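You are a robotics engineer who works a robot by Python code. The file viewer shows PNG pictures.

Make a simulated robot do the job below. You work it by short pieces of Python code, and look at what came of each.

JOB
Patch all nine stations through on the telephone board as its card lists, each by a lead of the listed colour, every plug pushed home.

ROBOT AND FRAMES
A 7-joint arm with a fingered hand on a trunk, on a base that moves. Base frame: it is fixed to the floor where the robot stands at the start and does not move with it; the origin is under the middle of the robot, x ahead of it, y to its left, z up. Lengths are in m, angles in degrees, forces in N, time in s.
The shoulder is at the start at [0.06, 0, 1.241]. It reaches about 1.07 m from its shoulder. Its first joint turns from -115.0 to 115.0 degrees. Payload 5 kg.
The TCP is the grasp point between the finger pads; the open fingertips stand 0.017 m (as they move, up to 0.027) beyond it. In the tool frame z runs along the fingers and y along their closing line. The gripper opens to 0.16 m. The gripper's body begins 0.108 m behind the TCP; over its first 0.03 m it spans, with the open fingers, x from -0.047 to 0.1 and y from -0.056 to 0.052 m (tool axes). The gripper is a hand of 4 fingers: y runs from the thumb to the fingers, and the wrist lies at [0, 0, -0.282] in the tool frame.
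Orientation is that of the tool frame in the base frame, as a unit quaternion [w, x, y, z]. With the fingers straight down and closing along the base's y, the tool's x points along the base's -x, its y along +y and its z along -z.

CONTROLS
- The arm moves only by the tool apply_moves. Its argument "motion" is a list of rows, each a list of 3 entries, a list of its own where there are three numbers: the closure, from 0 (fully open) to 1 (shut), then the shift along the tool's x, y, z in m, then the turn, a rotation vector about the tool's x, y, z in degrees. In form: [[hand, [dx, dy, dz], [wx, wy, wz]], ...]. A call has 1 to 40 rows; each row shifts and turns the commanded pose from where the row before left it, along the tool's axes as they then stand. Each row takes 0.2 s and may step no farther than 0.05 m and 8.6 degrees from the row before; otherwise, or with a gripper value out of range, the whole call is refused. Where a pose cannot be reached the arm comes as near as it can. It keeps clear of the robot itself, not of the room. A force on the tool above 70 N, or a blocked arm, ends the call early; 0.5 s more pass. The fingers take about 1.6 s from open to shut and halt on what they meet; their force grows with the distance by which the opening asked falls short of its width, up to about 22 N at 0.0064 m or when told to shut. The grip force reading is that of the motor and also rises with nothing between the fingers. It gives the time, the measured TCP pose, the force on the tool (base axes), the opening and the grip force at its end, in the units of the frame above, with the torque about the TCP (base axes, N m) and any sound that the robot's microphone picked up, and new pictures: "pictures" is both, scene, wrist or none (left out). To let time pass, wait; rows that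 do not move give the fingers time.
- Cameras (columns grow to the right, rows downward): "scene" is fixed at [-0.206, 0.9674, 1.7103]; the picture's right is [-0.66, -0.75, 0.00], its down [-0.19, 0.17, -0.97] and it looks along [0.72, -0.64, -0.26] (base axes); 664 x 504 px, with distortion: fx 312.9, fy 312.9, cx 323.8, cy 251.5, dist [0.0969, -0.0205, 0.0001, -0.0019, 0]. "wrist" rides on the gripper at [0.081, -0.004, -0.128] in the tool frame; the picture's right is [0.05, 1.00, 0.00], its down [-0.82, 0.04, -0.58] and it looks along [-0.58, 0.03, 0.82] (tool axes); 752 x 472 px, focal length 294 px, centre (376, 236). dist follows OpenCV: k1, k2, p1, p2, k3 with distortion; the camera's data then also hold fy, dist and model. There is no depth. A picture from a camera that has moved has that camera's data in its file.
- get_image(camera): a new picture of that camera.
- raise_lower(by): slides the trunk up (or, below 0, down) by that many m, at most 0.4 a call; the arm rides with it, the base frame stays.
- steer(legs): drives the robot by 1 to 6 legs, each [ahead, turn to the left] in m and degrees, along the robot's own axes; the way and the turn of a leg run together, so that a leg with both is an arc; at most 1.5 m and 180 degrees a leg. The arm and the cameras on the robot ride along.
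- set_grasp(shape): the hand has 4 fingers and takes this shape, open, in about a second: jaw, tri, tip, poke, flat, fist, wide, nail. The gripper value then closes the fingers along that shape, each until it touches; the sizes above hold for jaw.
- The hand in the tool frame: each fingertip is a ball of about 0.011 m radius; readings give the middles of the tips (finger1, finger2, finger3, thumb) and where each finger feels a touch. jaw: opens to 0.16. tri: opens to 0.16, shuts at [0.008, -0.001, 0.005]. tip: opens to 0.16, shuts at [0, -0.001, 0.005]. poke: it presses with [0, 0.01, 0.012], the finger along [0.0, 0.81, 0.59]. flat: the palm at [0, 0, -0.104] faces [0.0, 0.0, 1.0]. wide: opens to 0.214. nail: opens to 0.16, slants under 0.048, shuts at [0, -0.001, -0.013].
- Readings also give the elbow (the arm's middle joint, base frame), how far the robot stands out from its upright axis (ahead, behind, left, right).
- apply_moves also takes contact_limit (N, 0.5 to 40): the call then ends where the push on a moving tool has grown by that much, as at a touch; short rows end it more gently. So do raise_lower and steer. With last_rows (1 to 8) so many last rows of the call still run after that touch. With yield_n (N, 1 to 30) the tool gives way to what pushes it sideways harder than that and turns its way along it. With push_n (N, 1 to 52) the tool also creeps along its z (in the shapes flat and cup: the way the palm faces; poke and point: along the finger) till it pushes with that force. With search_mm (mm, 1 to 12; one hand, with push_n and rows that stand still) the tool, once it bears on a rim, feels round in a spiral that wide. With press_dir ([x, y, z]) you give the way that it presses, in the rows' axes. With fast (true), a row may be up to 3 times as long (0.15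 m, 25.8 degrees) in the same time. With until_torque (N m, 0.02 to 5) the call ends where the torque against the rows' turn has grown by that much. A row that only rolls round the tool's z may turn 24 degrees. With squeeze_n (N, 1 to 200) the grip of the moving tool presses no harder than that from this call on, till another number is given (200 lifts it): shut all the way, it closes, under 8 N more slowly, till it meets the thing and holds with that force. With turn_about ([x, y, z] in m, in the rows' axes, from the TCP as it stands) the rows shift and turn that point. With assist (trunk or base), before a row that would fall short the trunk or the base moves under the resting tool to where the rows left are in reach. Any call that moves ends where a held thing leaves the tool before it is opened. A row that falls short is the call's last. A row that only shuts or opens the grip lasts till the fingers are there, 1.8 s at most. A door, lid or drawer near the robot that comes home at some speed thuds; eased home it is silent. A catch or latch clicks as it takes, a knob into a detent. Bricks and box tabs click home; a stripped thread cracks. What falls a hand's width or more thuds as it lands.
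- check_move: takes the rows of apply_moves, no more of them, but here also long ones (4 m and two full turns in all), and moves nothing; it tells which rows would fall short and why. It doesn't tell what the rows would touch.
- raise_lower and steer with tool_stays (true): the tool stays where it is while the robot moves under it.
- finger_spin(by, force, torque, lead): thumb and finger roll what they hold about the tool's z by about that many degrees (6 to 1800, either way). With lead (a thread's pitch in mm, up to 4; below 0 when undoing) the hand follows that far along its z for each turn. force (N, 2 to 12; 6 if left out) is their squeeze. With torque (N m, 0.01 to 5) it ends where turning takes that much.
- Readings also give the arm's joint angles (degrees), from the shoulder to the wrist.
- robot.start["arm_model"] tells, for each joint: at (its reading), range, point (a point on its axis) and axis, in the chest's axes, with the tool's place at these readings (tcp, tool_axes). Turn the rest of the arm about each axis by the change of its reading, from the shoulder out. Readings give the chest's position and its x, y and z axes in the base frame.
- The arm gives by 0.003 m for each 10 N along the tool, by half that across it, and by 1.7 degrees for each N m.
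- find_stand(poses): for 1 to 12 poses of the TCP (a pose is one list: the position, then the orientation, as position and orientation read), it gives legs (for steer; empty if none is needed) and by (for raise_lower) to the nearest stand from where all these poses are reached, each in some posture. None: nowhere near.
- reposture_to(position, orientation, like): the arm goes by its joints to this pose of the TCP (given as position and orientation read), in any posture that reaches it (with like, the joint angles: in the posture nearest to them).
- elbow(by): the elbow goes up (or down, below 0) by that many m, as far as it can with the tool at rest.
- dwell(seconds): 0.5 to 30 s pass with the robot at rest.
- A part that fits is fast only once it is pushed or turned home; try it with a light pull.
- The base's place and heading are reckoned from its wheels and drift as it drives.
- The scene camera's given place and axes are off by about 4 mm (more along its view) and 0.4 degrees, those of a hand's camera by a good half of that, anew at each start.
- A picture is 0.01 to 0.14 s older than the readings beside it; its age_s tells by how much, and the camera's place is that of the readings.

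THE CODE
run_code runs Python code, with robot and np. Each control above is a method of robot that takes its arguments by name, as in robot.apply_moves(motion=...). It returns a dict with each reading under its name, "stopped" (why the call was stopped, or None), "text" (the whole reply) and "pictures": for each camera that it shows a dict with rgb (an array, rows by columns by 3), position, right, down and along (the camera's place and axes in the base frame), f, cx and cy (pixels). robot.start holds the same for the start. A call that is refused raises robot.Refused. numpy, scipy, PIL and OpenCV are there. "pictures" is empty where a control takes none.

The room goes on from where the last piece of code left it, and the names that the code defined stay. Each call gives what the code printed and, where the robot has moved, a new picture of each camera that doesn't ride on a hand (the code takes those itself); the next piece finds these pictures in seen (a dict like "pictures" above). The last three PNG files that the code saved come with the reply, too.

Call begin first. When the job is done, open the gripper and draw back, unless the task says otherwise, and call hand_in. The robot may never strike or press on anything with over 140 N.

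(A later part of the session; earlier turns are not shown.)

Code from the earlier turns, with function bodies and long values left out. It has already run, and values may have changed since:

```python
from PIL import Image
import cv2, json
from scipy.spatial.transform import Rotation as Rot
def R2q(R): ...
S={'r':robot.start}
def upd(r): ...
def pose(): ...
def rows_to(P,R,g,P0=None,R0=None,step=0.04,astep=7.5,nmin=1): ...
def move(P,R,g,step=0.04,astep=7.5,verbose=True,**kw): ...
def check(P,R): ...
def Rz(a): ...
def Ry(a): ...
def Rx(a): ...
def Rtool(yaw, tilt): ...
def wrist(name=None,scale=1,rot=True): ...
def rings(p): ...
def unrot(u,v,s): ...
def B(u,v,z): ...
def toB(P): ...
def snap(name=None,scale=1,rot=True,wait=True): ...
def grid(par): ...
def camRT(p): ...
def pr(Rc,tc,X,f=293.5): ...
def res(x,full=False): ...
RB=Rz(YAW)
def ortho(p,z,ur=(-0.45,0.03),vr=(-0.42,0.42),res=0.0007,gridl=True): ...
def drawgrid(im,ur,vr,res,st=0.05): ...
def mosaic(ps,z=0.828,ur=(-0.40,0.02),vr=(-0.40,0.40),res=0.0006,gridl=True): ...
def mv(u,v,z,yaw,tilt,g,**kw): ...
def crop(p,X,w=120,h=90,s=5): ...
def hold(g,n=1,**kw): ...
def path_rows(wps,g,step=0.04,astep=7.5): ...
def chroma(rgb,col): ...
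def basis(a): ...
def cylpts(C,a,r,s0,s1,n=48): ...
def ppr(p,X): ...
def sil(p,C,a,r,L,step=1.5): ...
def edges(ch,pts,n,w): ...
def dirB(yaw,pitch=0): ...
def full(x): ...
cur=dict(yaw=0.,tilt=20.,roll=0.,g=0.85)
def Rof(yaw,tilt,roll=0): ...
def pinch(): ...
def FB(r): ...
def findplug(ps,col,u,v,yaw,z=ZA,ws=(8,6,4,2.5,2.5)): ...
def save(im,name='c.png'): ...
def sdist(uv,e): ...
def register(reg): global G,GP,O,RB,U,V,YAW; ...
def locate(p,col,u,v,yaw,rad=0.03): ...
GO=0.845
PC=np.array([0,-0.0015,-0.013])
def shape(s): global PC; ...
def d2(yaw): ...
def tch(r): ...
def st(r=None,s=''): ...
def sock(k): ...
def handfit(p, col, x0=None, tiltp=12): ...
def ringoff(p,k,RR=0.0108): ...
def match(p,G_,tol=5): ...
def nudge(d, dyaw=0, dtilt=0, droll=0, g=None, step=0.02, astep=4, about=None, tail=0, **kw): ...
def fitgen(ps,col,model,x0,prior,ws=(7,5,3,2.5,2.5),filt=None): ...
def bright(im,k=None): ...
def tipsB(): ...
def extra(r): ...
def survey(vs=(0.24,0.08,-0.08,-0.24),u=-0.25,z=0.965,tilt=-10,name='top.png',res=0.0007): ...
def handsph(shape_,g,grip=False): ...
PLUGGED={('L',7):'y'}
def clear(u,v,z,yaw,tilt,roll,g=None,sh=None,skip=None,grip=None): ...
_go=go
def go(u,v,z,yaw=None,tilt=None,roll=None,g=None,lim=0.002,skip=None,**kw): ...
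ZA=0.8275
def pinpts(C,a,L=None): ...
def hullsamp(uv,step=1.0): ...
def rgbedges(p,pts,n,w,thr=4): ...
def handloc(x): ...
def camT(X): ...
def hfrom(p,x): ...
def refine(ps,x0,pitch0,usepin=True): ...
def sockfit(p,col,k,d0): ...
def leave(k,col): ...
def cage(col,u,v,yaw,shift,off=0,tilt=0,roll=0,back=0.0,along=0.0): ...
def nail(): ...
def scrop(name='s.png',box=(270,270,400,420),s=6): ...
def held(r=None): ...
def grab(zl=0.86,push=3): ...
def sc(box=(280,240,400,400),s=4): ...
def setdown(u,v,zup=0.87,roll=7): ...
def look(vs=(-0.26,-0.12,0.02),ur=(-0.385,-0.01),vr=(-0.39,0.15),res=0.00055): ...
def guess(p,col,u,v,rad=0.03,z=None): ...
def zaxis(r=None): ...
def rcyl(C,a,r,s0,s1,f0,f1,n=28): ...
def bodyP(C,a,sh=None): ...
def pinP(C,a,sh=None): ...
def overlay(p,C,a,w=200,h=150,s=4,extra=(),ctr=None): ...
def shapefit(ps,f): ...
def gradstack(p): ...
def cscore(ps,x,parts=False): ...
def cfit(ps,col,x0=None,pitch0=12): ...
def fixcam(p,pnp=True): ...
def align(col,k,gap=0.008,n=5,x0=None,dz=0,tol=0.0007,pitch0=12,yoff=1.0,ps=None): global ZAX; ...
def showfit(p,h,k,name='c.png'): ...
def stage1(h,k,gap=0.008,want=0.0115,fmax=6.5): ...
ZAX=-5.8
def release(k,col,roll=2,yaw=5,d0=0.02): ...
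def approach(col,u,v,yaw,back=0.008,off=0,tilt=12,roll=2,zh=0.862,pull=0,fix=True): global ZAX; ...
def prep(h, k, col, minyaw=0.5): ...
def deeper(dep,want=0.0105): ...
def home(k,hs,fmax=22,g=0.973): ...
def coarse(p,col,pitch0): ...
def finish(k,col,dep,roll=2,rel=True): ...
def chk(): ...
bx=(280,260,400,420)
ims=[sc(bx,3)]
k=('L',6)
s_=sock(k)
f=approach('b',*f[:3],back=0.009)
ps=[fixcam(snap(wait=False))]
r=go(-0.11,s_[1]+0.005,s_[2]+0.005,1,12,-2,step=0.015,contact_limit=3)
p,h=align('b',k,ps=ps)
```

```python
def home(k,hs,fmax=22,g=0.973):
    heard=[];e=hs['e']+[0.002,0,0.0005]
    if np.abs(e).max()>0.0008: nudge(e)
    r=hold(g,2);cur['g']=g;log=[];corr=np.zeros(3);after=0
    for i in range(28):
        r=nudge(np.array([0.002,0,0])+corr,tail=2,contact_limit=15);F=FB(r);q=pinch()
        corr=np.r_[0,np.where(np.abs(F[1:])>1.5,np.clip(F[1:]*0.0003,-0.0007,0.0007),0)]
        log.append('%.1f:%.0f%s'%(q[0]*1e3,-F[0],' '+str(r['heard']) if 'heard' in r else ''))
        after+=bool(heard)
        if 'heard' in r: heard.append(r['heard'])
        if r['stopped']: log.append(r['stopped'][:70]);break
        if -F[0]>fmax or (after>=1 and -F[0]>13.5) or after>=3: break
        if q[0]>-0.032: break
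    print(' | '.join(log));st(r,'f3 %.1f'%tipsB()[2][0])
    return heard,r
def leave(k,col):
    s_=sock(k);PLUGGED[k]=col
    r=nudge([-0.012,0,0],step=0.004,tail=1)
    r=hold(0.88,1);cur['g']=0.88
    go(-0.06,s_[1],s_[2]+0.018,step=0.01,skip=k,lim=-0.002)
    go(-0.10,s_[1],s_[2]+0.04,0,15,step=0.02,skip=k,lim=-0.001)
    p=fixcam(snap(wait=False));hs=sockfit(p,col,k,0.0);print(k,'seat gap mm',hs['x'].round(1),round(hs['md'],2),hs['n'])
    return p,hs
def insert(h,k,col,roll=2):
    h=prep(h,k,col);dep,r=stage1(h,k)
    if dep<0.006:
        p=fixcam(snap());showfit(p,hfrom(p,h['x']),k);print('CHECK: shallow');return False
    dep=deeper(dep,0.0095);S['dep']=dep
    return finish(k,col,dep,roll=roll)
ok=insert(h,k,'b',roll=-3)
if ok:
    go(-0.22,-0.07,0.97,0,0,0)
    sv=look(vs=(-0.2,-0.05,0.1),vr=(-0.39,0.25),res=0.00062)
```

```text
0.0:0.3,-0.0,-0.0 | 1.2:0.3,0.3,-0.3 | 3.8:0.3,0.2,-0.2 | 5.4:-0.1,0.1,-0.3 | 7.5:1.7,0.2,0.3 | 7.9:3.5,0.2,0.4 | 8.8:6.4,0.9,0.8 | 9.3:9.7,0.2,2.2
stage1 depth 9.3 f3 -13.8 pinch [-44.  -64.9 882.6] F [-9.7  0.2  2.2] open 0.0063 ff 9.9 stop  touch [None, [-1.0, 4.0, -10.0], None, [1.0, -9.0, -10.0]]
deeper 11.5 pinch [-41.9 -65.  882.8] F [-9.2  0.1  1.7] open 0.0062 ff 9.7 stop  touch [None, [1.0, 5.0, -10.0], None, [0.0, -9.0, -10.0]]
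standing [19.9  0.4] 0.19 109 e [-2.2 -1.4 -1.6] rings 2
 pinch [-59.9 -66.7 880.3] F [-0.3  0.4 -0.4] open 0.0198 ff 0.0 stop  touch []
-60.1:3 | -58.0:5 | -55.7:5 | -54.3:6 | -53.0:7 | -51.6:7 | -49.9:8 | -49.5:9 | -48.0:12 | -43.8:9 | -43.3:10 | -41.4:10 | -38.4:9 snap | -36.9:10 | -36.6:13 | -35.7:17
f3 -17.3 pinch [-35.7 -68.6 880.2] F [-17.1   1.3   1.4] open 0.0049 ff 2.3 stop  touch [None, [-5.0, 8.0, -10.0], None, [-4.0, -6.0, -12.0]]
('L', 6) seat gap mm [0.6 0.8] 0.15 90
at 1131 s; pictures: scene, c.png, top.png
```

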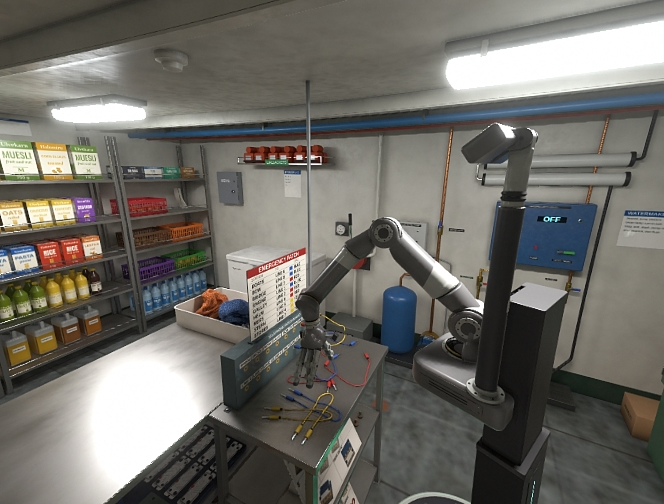

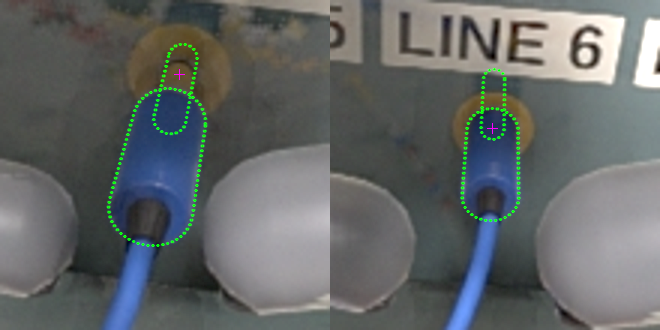

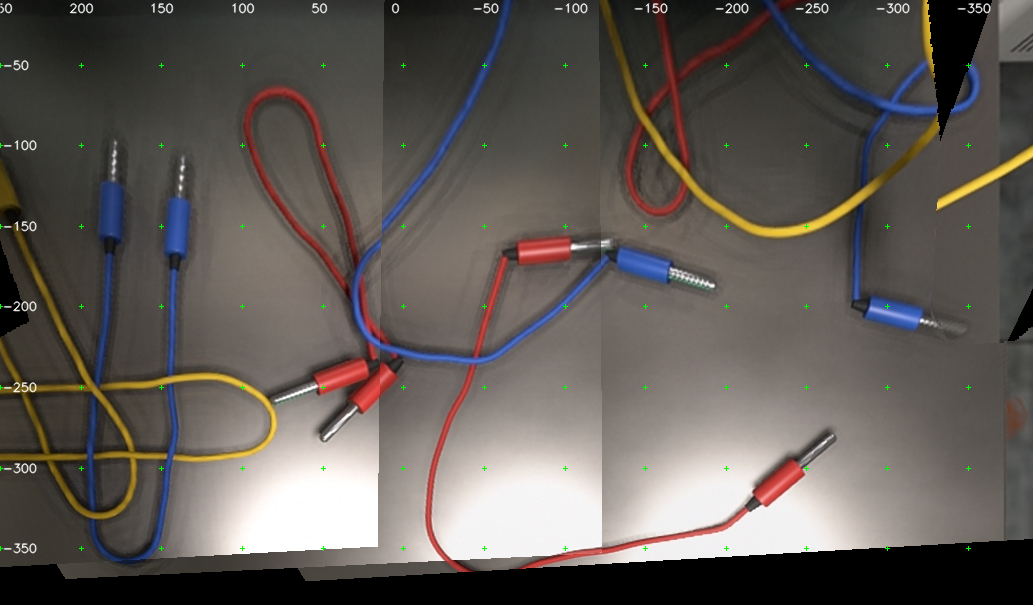

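```python
def cordpos(p,col,u,v,rad=0.012,z=0.8225):
    res=0.0004;ur=(u-0.03,u+0.03);vr=(v-0.03,v+0.03);im=ortho(p,z,ur,vr,res,False);ch=chroma(im,col)
    m=ch>0.5*np.percentile(ch,99.5)
    if col=='r': m&=chroma(im,'y')<0.2
    yy,xx=np.nonzero(m);Q=np.c_[ur[1]-yy*res,vr[1]-xx*res];c=Q[np.linalg.norm(Q-[u,v],axis=1).argmin()]
    for i in range(2): q=Q[np.linalg.norm(Q-c,axis=1)<rad];c=q.mean(0)
    w,e=np.linalg.eigh(np.cov(q.T));return c[0],c[1],np.degrees(np.arctan2(e[1,1],e[0,1]))
def cordgrab(col,u,v,yaw):
    go(u,v,0.865,yaw,0,0,g=0.9,fine=1)
    p=fixcam(snap());u,v,a=cordpos(p,col,u,v);yaw=yaw+((a-yaw+90)%180-90);print('cord',round(u,4),round(v,4),round(yaw,1))
    go(u,v,0.848,yaw,fine=2)
    r=_go(u,v,0.829,step=0.003,contact_limit=4,verbose=False)
    r=hold(0.9,3,push_n=2)
    r=hold(0.985,1,push_n=2,squeeze_n=6);cur['g']=0.985;r=hold(0.985,3,push_n=2);st(r)
    go(u,v,0.85,step=0.005)
def corddrop():
    u,v,z=pinch();r=go(u,v,0.84,roll=6,step=0.004,contact_limit=4)
    hold(0.9,2,squeeze_n=200);cur['g']=0.9
    go(u,v,0.89,roll=0,step=0.01)
go(-0.24,-0.06,0.92,-50,0,0,g=0.9,step=0.045)
cordgrab('b',-0.217,-0.077,-50)
r=go(-0.31,-0.075,0.852,-30,step=0.008,astep=2,contact_limit=2.5);st(r)
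corddrop()
go(-0.30,-0.11,0.91,-50,5,0);upd(robot.dwell(seconds=2))
p=fixcam(snap('w.png',1.0));f=locate(p,'b',-0.25,-0.13,-70,0.06);print(f)
```

```text
cord -0.2165 -0.0758 -54.1
aerr 0.7 pinch [-216.1  -76.   831.5] F [-0.5  0.5  2.8] open 0.0159 ff 0.0 stop stopped in row 7: the force on the tool changed by as much a touch []
 pinch [-214.2  -75.3  835.2] F [1.4 1.4 4.8] open 0.0 ff 5.3 stop  touch [[31.0, 110.0, 4.0], None, [-30.0, 113.0, 4.0], None]
 pinch [-309.3  -76.   851.7] F [ 0.2 -0.1  0.4] open 0.0 ff 5.4 stop  touch []
(-0.2700647264570651, -0.12208725414110197, -106.99882568251873, 0.15840535678495632, 125.0)
at 1155 s; pictures: scene, w.png
```

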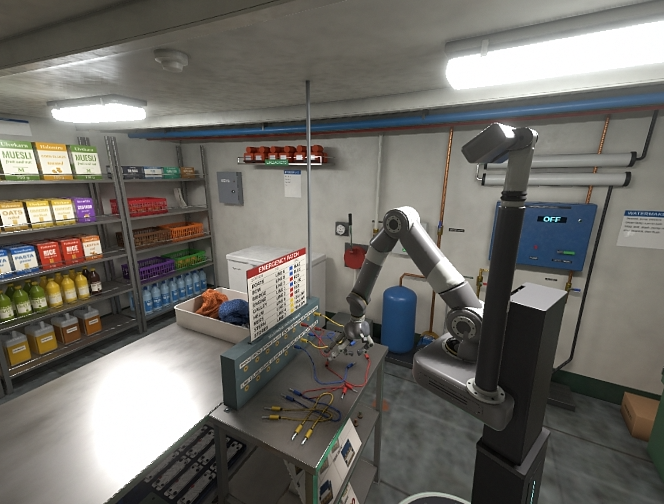

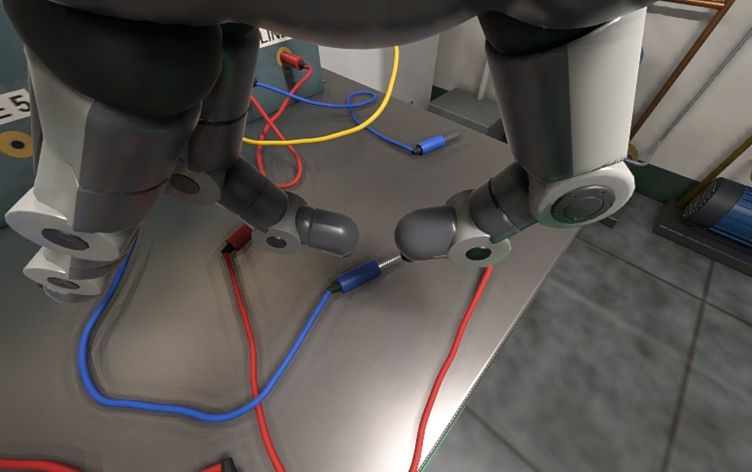

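```python
def carry(k,col,wps,roll=2):
    s_=sock(k);ps=[]
    r=hold(1.0,2,squeeze_n=10)
    for w in wps:
        r=go(*w,step=0.015,astep=5,contact_limit=3)
        if r['stopped'] or not held(): st(r);raise RuntimeError('carry stopped')
        ps.append(fixcam(snap(wait=False)))
    r=go(-0.125,s_[1],s_[2]+0.006,1,12,roll,step=0.015,astep=5,contact_limit=3)
    if r['stopped'] or not held(): st(r);raise RuntimeError('carry stopped')
    ps=[fixcam(snap('w.png',1.0))]
    r=go(-0.08,s_[1],s_[2]+0.005,step=0.012,contact_limit=3);st(r)
    if r['stopped'] or not held(): raise RuntimeError('carry stopped')
    p,h=align(col,k,ps=ps);showfit(p,h,k);st();return p,h
f=approach('b',*f[:3],back=0.009)
r=grab(0.865,push=4)
k=('T',8)
p,h=carry(k,'b',[(-0.26,-0.13,0.92,-50),(-0.21,-0.18,0.98,0)])
```

```text
seen [  -0.2726   -0.1278 -109.0662    0.1687   92.    ]
aerr 0.6 pinch [-269.2 -118.8  833.5] F [-0.9 -0.5  2.5] open 0.0244 ff 0.0 stop stopped in row 8: the force on the tool changed by as much a touch [None, None, None, [8.0, -18.0, -2.0]]
down pinch [-269.2 -118.8  833.5] F [-0.9 -0.5  2.5] open 0.0244 ff 0.0 stop stopped in row 8: the force on the tool changed by as much a touch [None, None, None, [8.0, -18.0, -2.0]]
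between tips [ 2.3 -0.9 -7.2  1.1 13.6] [0.48 0.52 0.37 0.19 0.46]
aerr 0.5 pinch [-267.9 -113.1  831.6] F [0.6 0.2 2.3] open 0.0248 ff 0.0 stop stopped in row 4: the force on the tool changed by as much a touch [None, None, None, [8.0, -19.0, -2.0]]
down again pinch [-267.9 -113.1  831.6] F [0.6 0.2 2.3] open 0.0248 ff 0.0 stop stopped in row 4: the force on the tool changed by as much a touch [None, None, None, [8.0, -19.0, -2.0]]
between tips [ 9.4 -0.6 -7.2  1.4 13.6] [0.48 0.5  0.36 0.19 0.39]
shut pinch [-266.6 -111.8  833.5] F [ 2.  -0.2  3.7] open 0.0082 ff 5.5 stop  touch [[32.0, 118.0, -0.0], [0.0, 4.0, -10.0], None, [0.0, -8.0, -10.0]]
lift pinch [-269.2 -112.7  861.5] F [ 0.2 -0.7  0. ] open 0.0081 ff 5.0 stop  touch [None, [0.0, 4.0, -9.0], None, [1.0, -8.0, -11.0]]
 pinch [ -80.6 -195.6  970.7] F [-0.2 -0.5 -0.6] open 0.0067 ff 10.3 stop  touch [None, [-0.0, 4.0, -9.0], None, [1.0, -9.0, -10.0]]
fit [ 8.6 -2.5 -8.7  1.3 14.6] [0.37 0.37 0.33 0.34 0.42] rings 6 err [17.7 -2.9  1. ] yaw 1.6 pitch -2.9
fit [ 8.8 -2.7 -8.7  1.4 14.6] [0.37 0.37 0.33 0.44 0.4 ] rings 3 err [ 0.   0.6 -0.5] yaw 0.2 pitch 0.4
 pinch [ -62.8 -198.8  968.9] F [ 0.  -0.5 -0.4] open 0.0067 ff 10.0 stop  touch [None, [1.0, 4.0, -9.0], None, [1.0, -9.0, -9.0]]
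at 1187 s; pictures: scene, w.png, c.png
```

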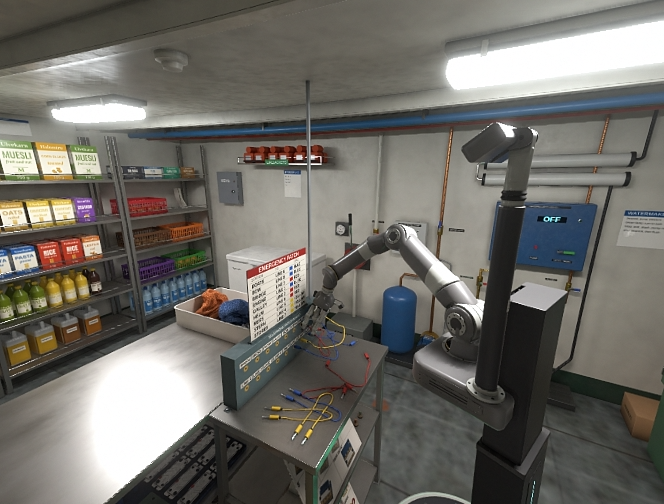

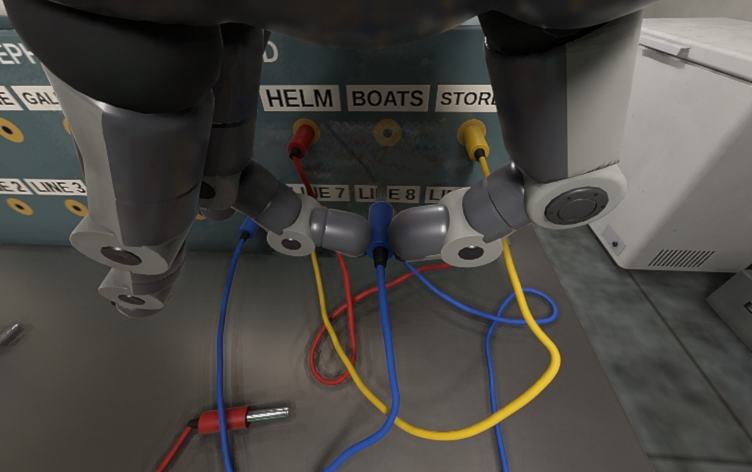

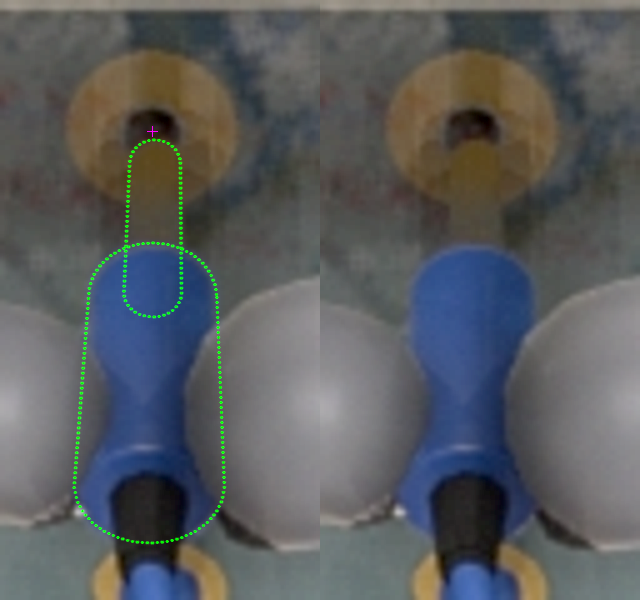

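```python
ok=insert(h,k,'b',roll=1)
if ok:
    go(-0.25,-0.2,1.0,0,0,0)
    sv=look(vs=(-0.24,-0.08,0.08,0.24),vr=(-0.39,0.39),res=0.00065)
```

```text
err [ 0.1 -0.   0.3]
-0.5:0.2,-0.1,-0.1 | 1.8:-0.1,-0.2,0.2 | 3.5:-0.0,-0.1,-0.3 | 4.4:0.1,-0.3,-0.0 | 6.6:2.4,0.2,-0.2 | 7.2:4.7,0.6,0.2 | 7.6:6.0,0.5,0.8 | 11.0:6.1,0.8,0.6
stage1 depth 11.0 f3 -10.4 pinch [ -43.4 -197.7  969.5] F [-6.1  0.8  0.6] open 0.007 ff 10.1 stop  touch [None, [-0.0, 4.0, -9.0], [-40.0, 94.0, 7.0], [1.0, -8.0, -12.0]]
standing [17.4  0.6] 0.29 124 e [ 2.3  0.9 -1.5] rings 6
 pinch [ -60.9 -200.8  965.1] F [ 0.1  0.2 -0.2] open 0.0198 ff 0.0 stop  touch []
-57.0:4 | -54.8:6 | -52.6:7 | -52.0:8 | -51.8:9 | -49.5:12 | -48.5:12 | -45.6:10 | -41.3:9 | -41.0:10 | -39.2:10 snap | -37.5:12 | -37.2:16
f3 -16.9 pinch [ -37.2 -199.2  965.1] F [-15.7   0.2   1.6] open 0.0052 ff 3.9 stop  touch [None, [-5.0, 7.0, -11.0], None, [-4.0, -7.0, -12.0]]
('T', 8) seat gap mm [ 0.8 -1.1] 0.16 85
at 1229 s; pictures: scene, c.png, top.png
```

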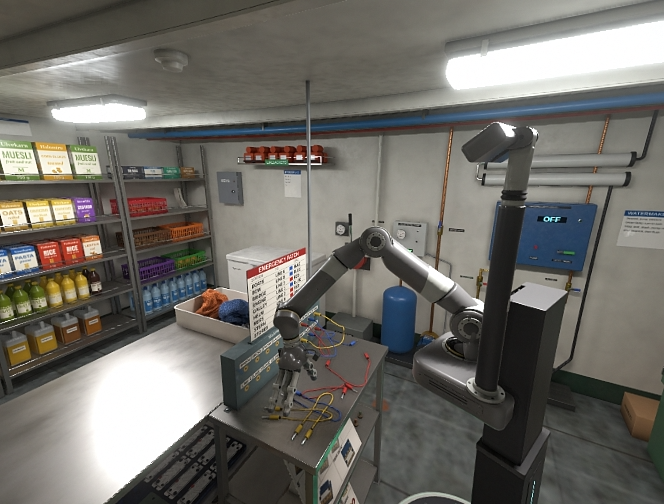

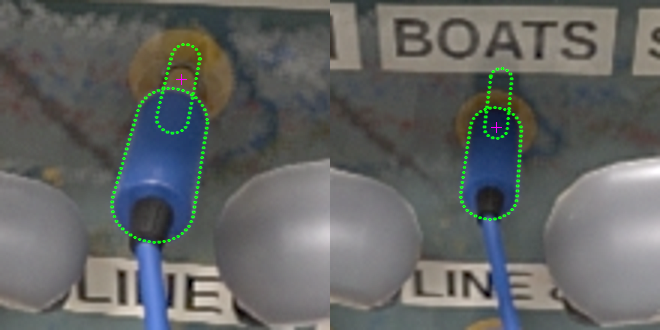

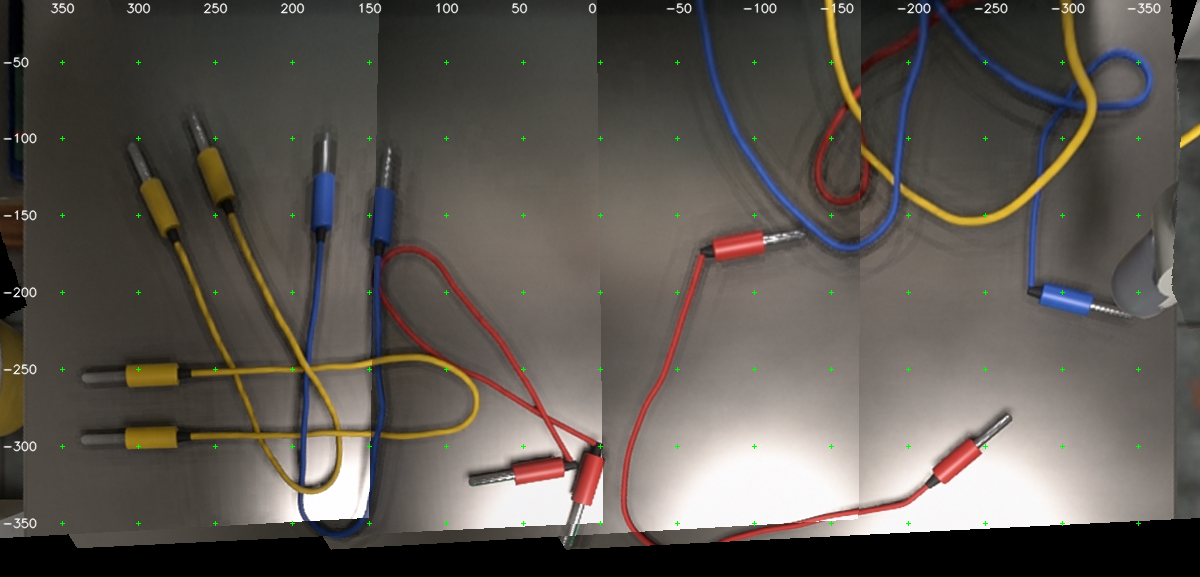

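```python
fa=locate(sv[3],'y',-0.146,0.285,25,0.015);fb=locate(sv[3],'y',-0.126,0.25,21,0.015);print(fa,fb)
go(-0.2,0.27,0.92,fa[2],0,0,g=GO)
cage('y',*fa[:3],0.028)
go(-0.17,0.27,0.9);nail()
f=approach('y',*fb[:3],back=0.001,tilt=0,roll=0,fix=False)
save(S['pp']['rgb'][::-1,::-1],'w.png')
r=grab(0.87)
r=hold(1.0,2,squeeze_n=10)
ims=[];bx=(250,320,370,450)
for (u,v,z) in [(-0.16,0.225,0.94),(-0.22,0.195,1.01),(-0.24,0.19,1.08),(-0.26,0.19,1.14)]:
    r=go(u,v,z,step=0.012,contact_limit=3);st(r);ims.append(sc(bx,3))
    if r['stopped'] or not held(): break
save(np.hstack(ims),'s.png')
```

```text
(-0.14752712055575232, 0.2849330191756629, 24.11540931611101, 0.23415788707487828, 83.0) (-0.12857316091672596, 0.24921363102426947, 21.48210872242446, 0.1829428398173314, 81.0)
cage pinch [-152.1  277.5  835.9] F [ 0.1  0.5 -0.6] open 0.02 ff 0.1 stop  touch []
moved pinch [-175.   294.7  836.1] F [ 0.4 -0.4  0.7] open 0.02 ff 0.1 stop  touch []
numpy/_core/fromnumeric.py:3860: RuntimeWarning: Mean of empty slice.
  return _methods._mean(a, axis=axis, dtype=dtype,
numpy/_core/_methods.py:144: RuntimeWarning: invalid value encountered in scalar divide
  ret = ret.dtype.type(ret / rcount)
seen [ -0.1477   0.2682 -57.1402      nan   0.    ]
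aerr 0.4 pinch [-148.3  270.7  831.6] F [-0.1  0.6  1.6] open 0.0252 ff 0.1 stop stopped in row 7: the force on the tool changed by as much a touch [None, [-3.0, 20.0, -1.0], None, [-1.0, -25.0, -1.0]]
down pinch [-148.3  270.7  831.6] F [-0.1  0.6  1.6] open 0.0252 ff 0.1 stop stopped in row 7: the force on the tool changed by as much a touch [None, [-3.0, 20.0, -1.0], None, [-1.0, -25.0, -1.0]]
shut pinch [-148.7  269.3  831.2] F [-0.5 -0.2  2.8] open 0.0 ff 5.2 stop  touch []
lift pinch [-148.6  270.9  868.2] F [-0.6  0.1 -0.5] open 0.0 ff 5.3 stop  touch []
Traceback (most recent call last):
  File "code102", line 8, in <module>
    r=grab(0.87)
  File "code61", line 13, in grab
    if not held(r): raise RuntimeError('not held')
                    ^^^^^^^^^^^^^^^^^^^^^^^^^^^^^^
RuntimeError: not held
at 1261 s; pictures: scene, w.png
```

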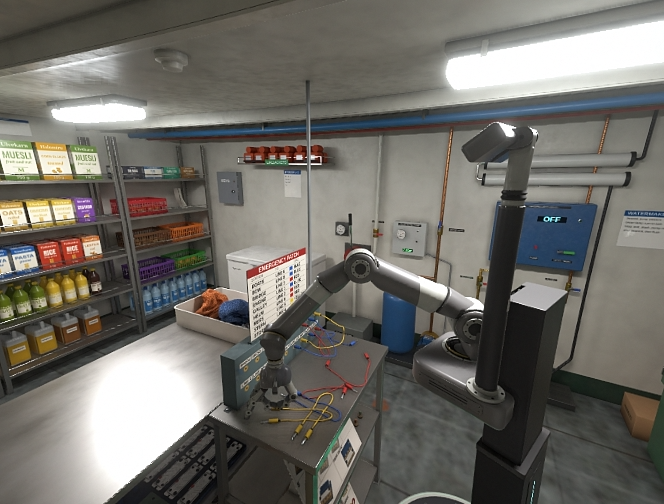

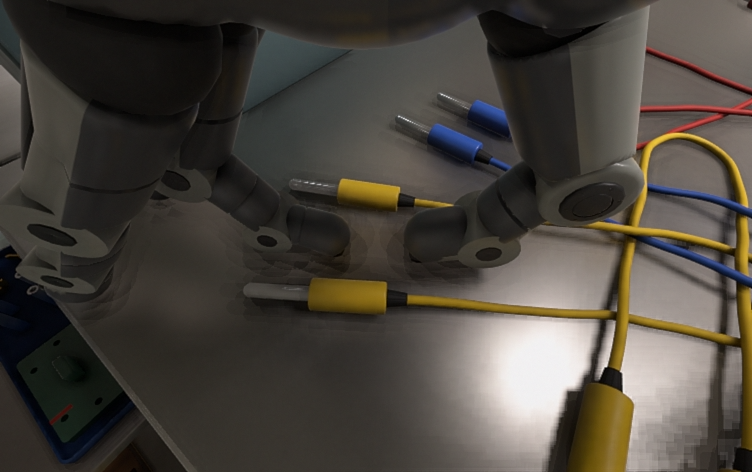

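```python
def guess(p,col,u,v,rad=0.03,z=None):
    res=0.0005;ur=(u-rad-0.03,u+rad+0.03);vr=(v-rad-0.03,v+rad+0.03)
    im=ortho(p,ZA if z is None else z,ur,vr,res,False);ch=chroma(im,col);best=None
    for th in {'y':(0.42,0.33,0.25),'r':(0.28,0.2,0.13),'b':(0.2,0.13,0.08)}[col]:
        m=(ch>th).astype(np.uint8)
        if col=='r': m&=(chroma(im,'y')<0.25).astype(np.uint8)
        m=cv2.morphologyEx(m,cv2.MORPH_CLOSE,np.ones((5,5),np.uint8))
        m=cv2.morphologyEx(m,cv2.MORPH_OPEN,cv2.getStructuringElement(cv2.MORPH_ELLIPSE,(19,19)))
        n,lab,stt,cen=cv2.connectedComponentsWithStats(m)
        for i in range(1,n):
            if not 900<stt[i,4]<4200: continue
            yy,xx=np.nonzero(lab==i);uu=ur[1]-yy*res;vv=vr[1]-xx*res
            c=np.array([uu.mean(),vv.mean()]);w,e=np.linalg.eigh(np.cov(uu,vv));ang=np.degrees(np.arctan2(e[1,1],e[0,1]))
            dd=np.hypot(c[0]-u,c[1]-v)
            if best is None or dd<best[0]: best=(dd,c[0],c[1],ang)
        if best and best[0]<rad: break
    return best
def locate(p,col,u,v,yaw,rad=0.03):
    b=guess(p,col,u,v,rad);c=[]
    if b is not None and b[0]<=rad:
        ang=yaw+((b[3]-yaw+90)%180-90)
        for s in (0,-0.005): c.append(findplug([p],col,b[1]+s*d2(ang)[0],b[2]+s*d2(ang)[1],ang,ws=(6,4,2.5,2.5)))
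    c.append(findplug([p],col,u,v,yaw,ws=(6,4,2.5,2.5)))
    c=[f for f in c if f[4]>55 and f[3]<0.5]
    if not c: print('no plug',b);return None
    return tuple(float(t) for t in max(c,key=lambda f:f[4]*np.exp(-f[3]*1.5)))
def sane(f,u,v,yaw):
    if f is None or np.hypot(f[0]-u,f[1]-v)>0.02 or abs(f[2]-yaw)>25: raise RuntimeError('plug not where expected %s'%(f,))
    return f
def approach(col,u,v,yaw,back=0.008,off=0,tilt=12,roll=2,zh=0.862,pull=0,fix=True):
    global ZAX
    q=np.array([u,v])-d2(yaw)*back
    go(*q,zh,yaw+off,tilt,roll,g=GO,fine=1)
    p=fixcam(snap());S['pp']=p;f=sane(locate(p,col,u,v,yaw),u,v,yaw);print('seen',np.round(f,4))
    q=np.array(f[:2])-d2(f[2])*back
    go(*q,0.850,f[2]+off,fine=2)
    if pull:
        go(*q,0.8355,step=0.003,contact_limit=4)
        q=q+d2(f[2]+90)*pull;go(*q,0.8355,step=0.004,contact_limit=5)
    r=_go(*q,0.829,step=0.003,contact_limit=4)
    p=fixcam(snap());S['pp']=p
    if fix and off%360==0:
        ZAX=-13+(pinch()[2]-0.827)*1e3
        x_,sc_=cfit([p],col,None,tilt);print('between tips',x_.round(1),sc_.round(2))
        ds=x_[0]-back*1e3
        if 2.0<abs(ds)<10 and pinch()[2]<0.835:
            nudge([0,0,0.002]);nudge(np.r_[d2(f[2])*ds/1e3,0])
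            u_,v_,z_=pinch();r=_go(u_,v_,0.829,step=0.002,contact_limit=4)
            p=fixcam(snap());S['pp']=p;x_,sc_=cfit([p],col,None,tilt);print('between tips',x_.round(1),sc_.round(2))
    if pinch()[2]>0.8355: st();raise RuntimeError('not down on the table')
    return f
def _go(u,v,z,yaw=None,tilt=None,roll=None,g=None,step=0.03,astep=7.5,fine=0,verbose=False,**kw):
    new=dict(yaw=cur['yaw'] if yaw is None else yaw,tilt=cur['tilt'] if tilt is None else tilt,roll=cur['roll'] if roll is None else roll,g=cur['g'] if g is None else g)
    a=np.r_[pinch(),cur['yaw'],cur['tilt'],cur['roll']];b=np.array([u,v,z,new['yaw'],new['tilt'],new['roll']],float)
    n=int(max(1,np.ceil(np.linalg.norm(b[:3]-a[:3])/step),np.ceil(np.linalg.norm(b[3:]-a[3:])/astep)))
    wps=[]
    for i in range(1,n+1):
        c=a+(b-a)*i/n;R=Rof(*c[3:]);wps.append((B(*c[:3])-R@PC,R))
    rows=path_rows(wps,new['g'],0.048,8.4)
    for i in range(0,len(rows),40):
        r=upd(robot.apply_moves(motion=rows[i:i+40],**kw))
        if r['stopped']: break
    cur.update(new)
    for k in range(fine):
        if r['stopped']: break
        P,R=pose();e=np.linalg.norm(P-wps[-1][0]);ea=np.degrees(Rot.from_matrix(R.T@wps[-1][1]).magnitude())
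        if e<0.0007 and ea<0.4: break
        r=upd(robot.apply_moves(motion=rows_to(wps[-1][0],wps[-1][1],new['g'])+[[new['g'],[0,0,0],[0,0,0]]]))
    P,R=pose();ea=np.degrees(Rot.from_matrix(R.T@wps[-1][1]).magnitude());e=np.linalg.norm(P-wps[-1][0])
    if verbose or (r['stopped'] and z>0.8295) or ea>2 or e>0.008 or 'heard' in r: st(r,'aerr %.1f'%ea)
    return r
hold(GO,squeeze_n=200);cur['g']=GO
go(-0.16,0.25,0.89,21,0,0)
p=fixcam(snap());fb=locate(p,'y',*fb[:3],0.02);print(fb,locate(p,'y',-0.16,0.3,30,0.02))
f=approach('y',*fb[:3],back=0.001,tilt=0,roll=0,fix=False)
save(S['pp']['rgb'][::-1,::-1],'w.png')
r=grab(0.87)
r=hold(1.0,2,squeeze_n=10)
ims=[];bx=(250,320,370,450)
for (u,v,z) in [(-0.16,0.225,0.94),(-0.22,0.195,1.01),(-0.24,0.19,1.08),(-0.26,0.19,1.14)]:
    r=go(u,v,z,step=0.012,contact_limit=3);st(r);ims.append(sc(bx,3))
    if r['stopped'] or not held(): break
save(np.hstack(ims),'s.png')
```

```text
(-0.12734862761888796, 0.2479423367151018, 26.59632271485306, 0.34574776791639594, 110.0) (-0.1546520503787917, 0.29989379166158564, 33.10146600204247, 0.1451624025606988, 68.0)
seen [ -0.1268   0.2473  23.6205   0.2567 146.    ]
shut pinch [-128.5  248.7  832. ] F [-0.   0.5  3.1] open 0.0093 ff 4.9 stop  touch [[30.0, 117.0, 0.0], [1.0, 5.0, -10.0], [-30.0, 117.0, 1.0], [0.0, -8.0, -11.0]]
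lift pinch [-127.   246.5  869.4] F [ 0.8 -0.7 -0.8] open 0.0086 ff 4.6 stop  touch [None, [0.0, 5.0, -10.0], None, [0.0, -8.0, -11.0]]
 pinch [-159.8  225.9  941.2] F [ 0.4  1.  -1. ] open 0.0084 ff 9.7 stop  touch [None, [0.0, 5.0, -10.0], None, [-0.0, -8.0, -11.0]]
 pinch [-221.6  192.4 1006.5] F [-0.5 -1.1 -0.9] open 0.0083 ff 9.7 stop  touch [None, [-0.0, 6.0, -10.0], None, [0.0, -8.0, -12.0]]
 pinch [-237.6  191.5 1081.6] F [-0.7 -0.3 -0.5] open 0.0083 ff 10.4 stop  touch [None, [0.0, 5.0, -10.0], None, [0.0, -8.0, -11.0]]
 pinch [-261.1  187.6 1139.7] F [-0.3 -0.2 -0.2] open 0.0077 ff 10.3 stop  touch [None, [-1.0, 6.0, -11.0], None, [0.0, -8.0, -11.0]]
at 1292 s; pictures: scene, w.png, s.png
```

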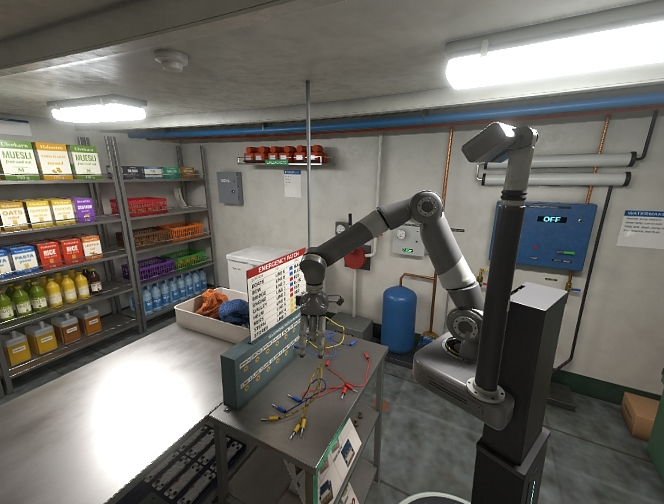

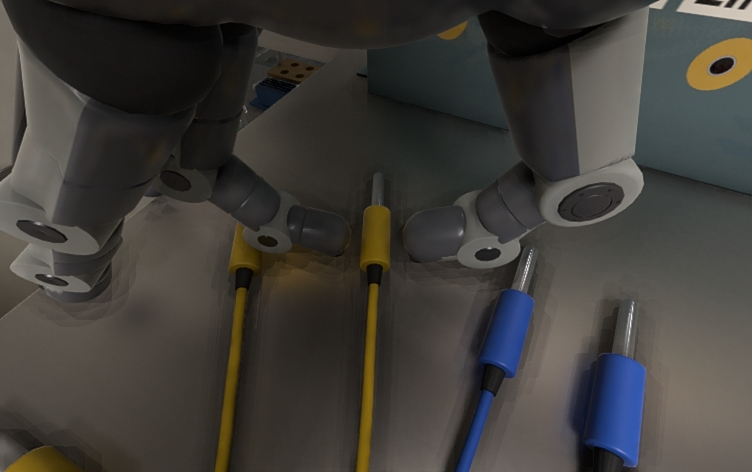

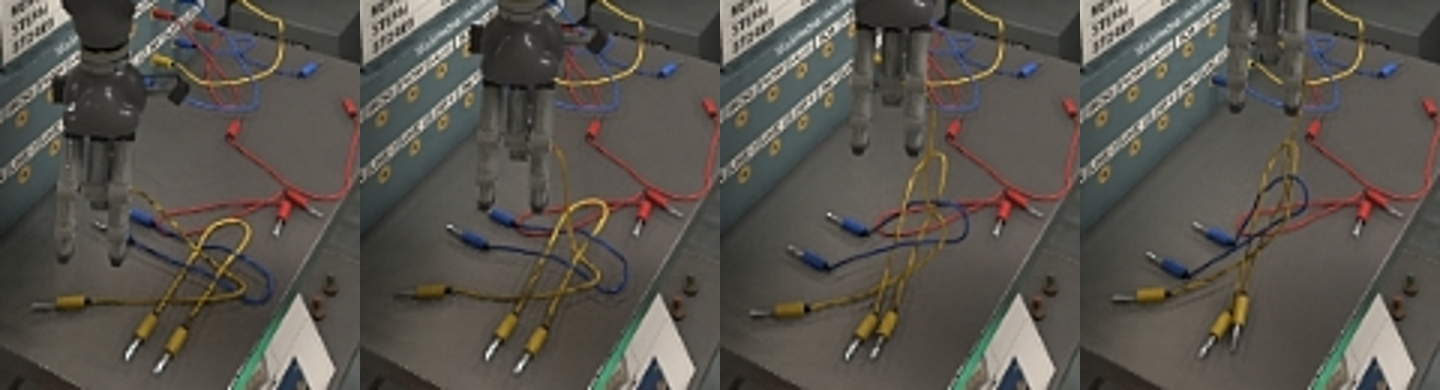

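```python
s_p=robot.get_image(camera='scene')['pictures']['scene']
acc=np.mean([robot.get_image(camera='scene')['pictures']['scene']['rgb'].astype(np.float32) for i in range(3)],0).astype(np.uint8)
Image.fromarray(bright(acc)).crop((262,335,352,447)).resize((810,1008),Image.LANCZOS).save('s.png')
p=wrist('w.png',1.2)
```

```text
at 1292 s; pictures: s.png, w.png
```

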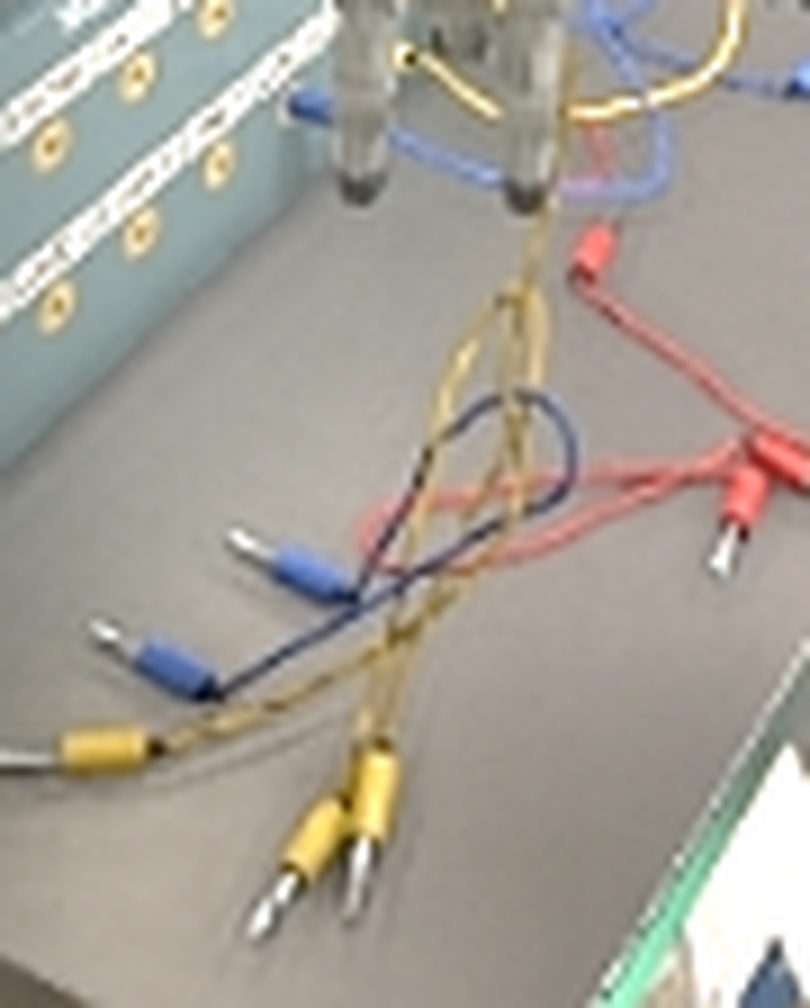

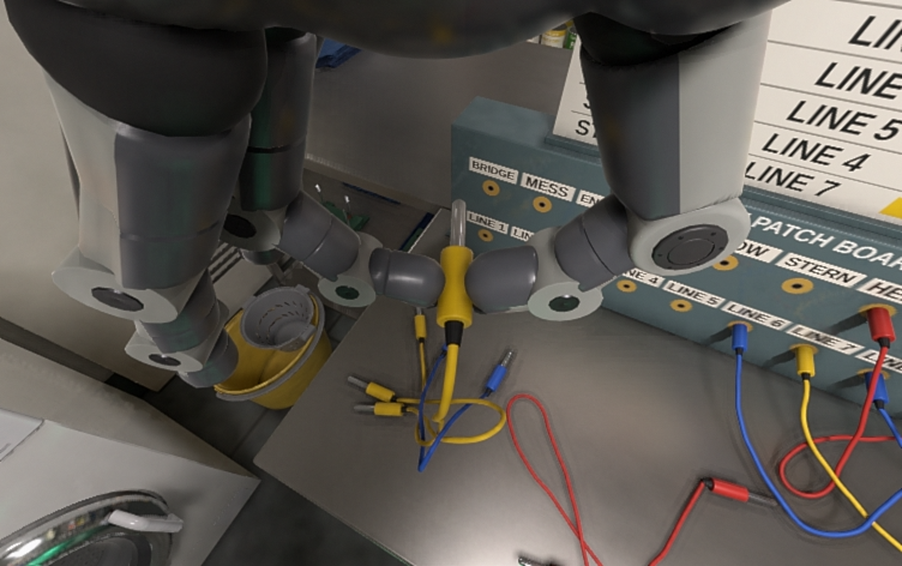

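```python
ims=[];bx=(262,325,352,447)
def sway(d,n=3,step=0.012):
    u,v,z=pinch()
    wps=[]
    R=pose()[1];P=pose()[0]
    for i in range(n): wps+=[(P+RB@np.array(d),R),(P-RB@np.array(d),R)]
    wps.append((P,R))
    return upd(robot.apply_moves(motion=path_rows(wps,cur['g'],step,8)))
r=go(-0.23,0.225,1.14,step=0.01);r=sway([0.025,0.02,0],2,0.02);st(r);ims.append(sc(bx,4))
r=go(-0.21,0.24,1.18,step=0.008,contact_limit=3);st(r);ims.append(sc(bx,4))
r=sway([0.02,-0.02,0],2,0.02);st(r);ims.append(sc(bx,4))
save(bright(np.hstack(ims)),'s.png');p=wrist('w.png',1.2)
```

```text
pinch [-230.1  227.7 1139.3] F [-0.6  0.1 -0.5] open 0.0074 ff 9.7 stop  touch [None, [-0.0, 5.0, -10.0], None, [-0.0, -8.0, -11.0]]
 pinch [-207.6  238.7 1180.3] F [-1.1 -0.1 -1. ] open 0.0073 ff 9.8 stop  touch [None, [-0.0, 5.0, -10.0], None, [-0.0, -8.0, -11.0]]
 pinch [-207.6  238.5 1179.4] F [-0.7  0.2 -0.1] open 0.0072 ff 9.8 stop  touch [None, [-1.0, 5.0, -10.0], None, [-2.0, -8.0, -11.0]]
at 1304 s; pictures: scene, s.png, w.png
```

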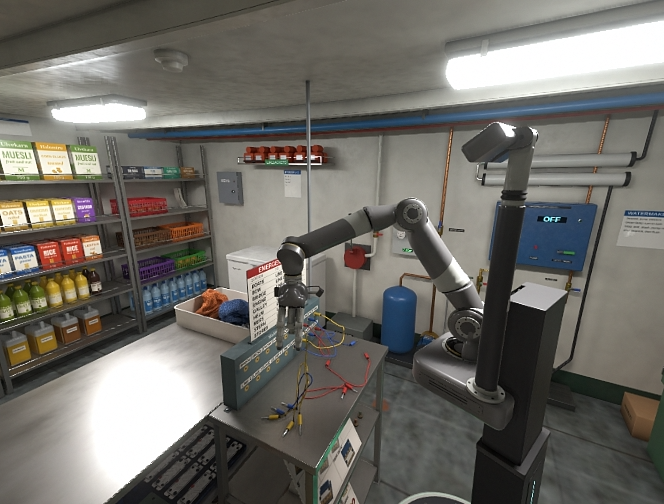

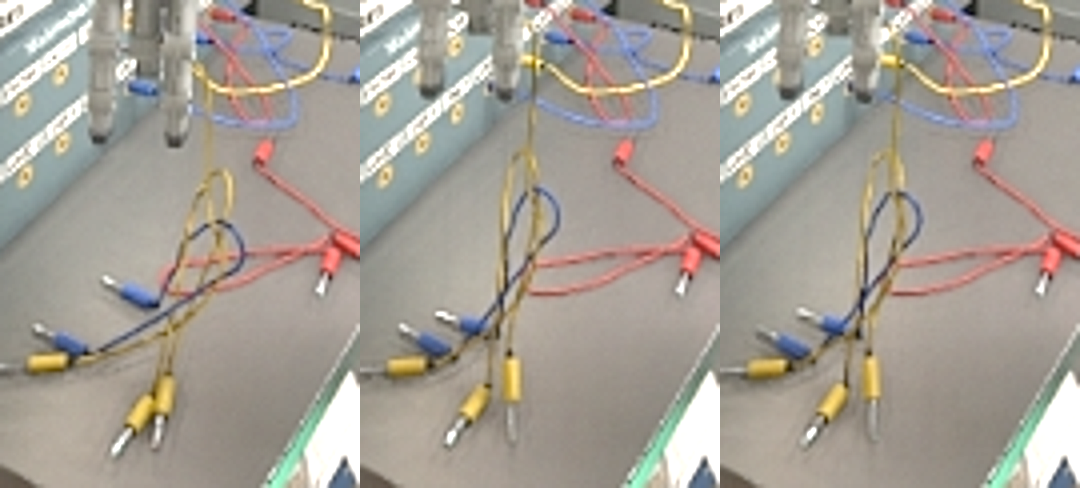

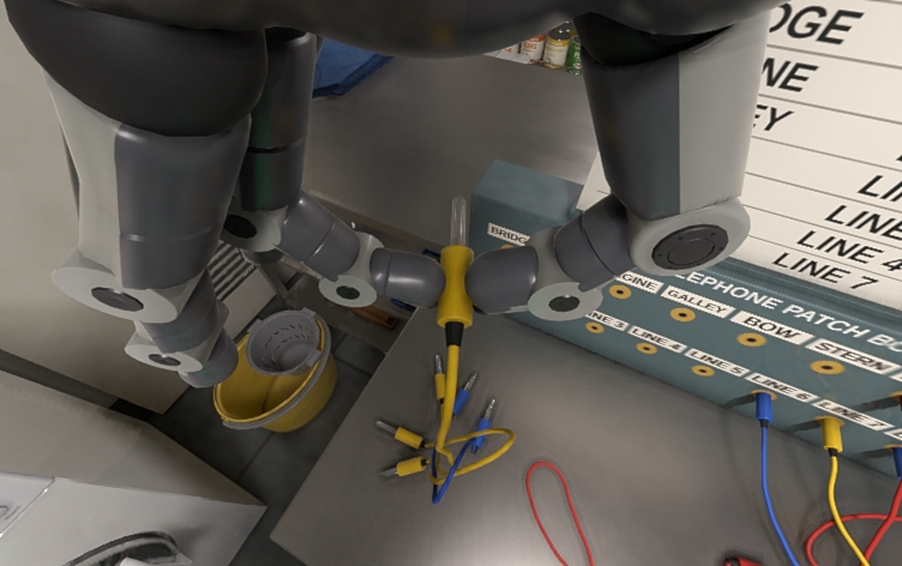

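```python
print(st()); print(pinch()); print(cur)
p=robot.get_image(camera='scene')
print(p.keys())
```

```text
pinch [-207.6  238.5 1179.4] F [-0.7  0.2 -0.1] open 0.0072 ff 9.8 stop  touch [None, [-1.0, 5.0, -10.0], None, [-2.0, -8.0, -11.0]]
None
[-0.2076  0.2385  1.1794]
{'yaw': 23.620465757963505, 'tilt': 0, 'roll': 0, 'g': 1.0}
dict_keys(['stopped', 'text', 'taken', 'pictures'])
at 1304 s; pictures: none, as the robot has not moved
```

```python
from PIL import Image
im=p['pictures']['scene']['rgb']
Image.fromarray(im).save('s.png')
save(sc((250,180,430,400),5),'c.png')
w=snap('w.png',scale=2)
```

```text
at 1305 s; pictures: scene, s.png, c.png, w.png
```

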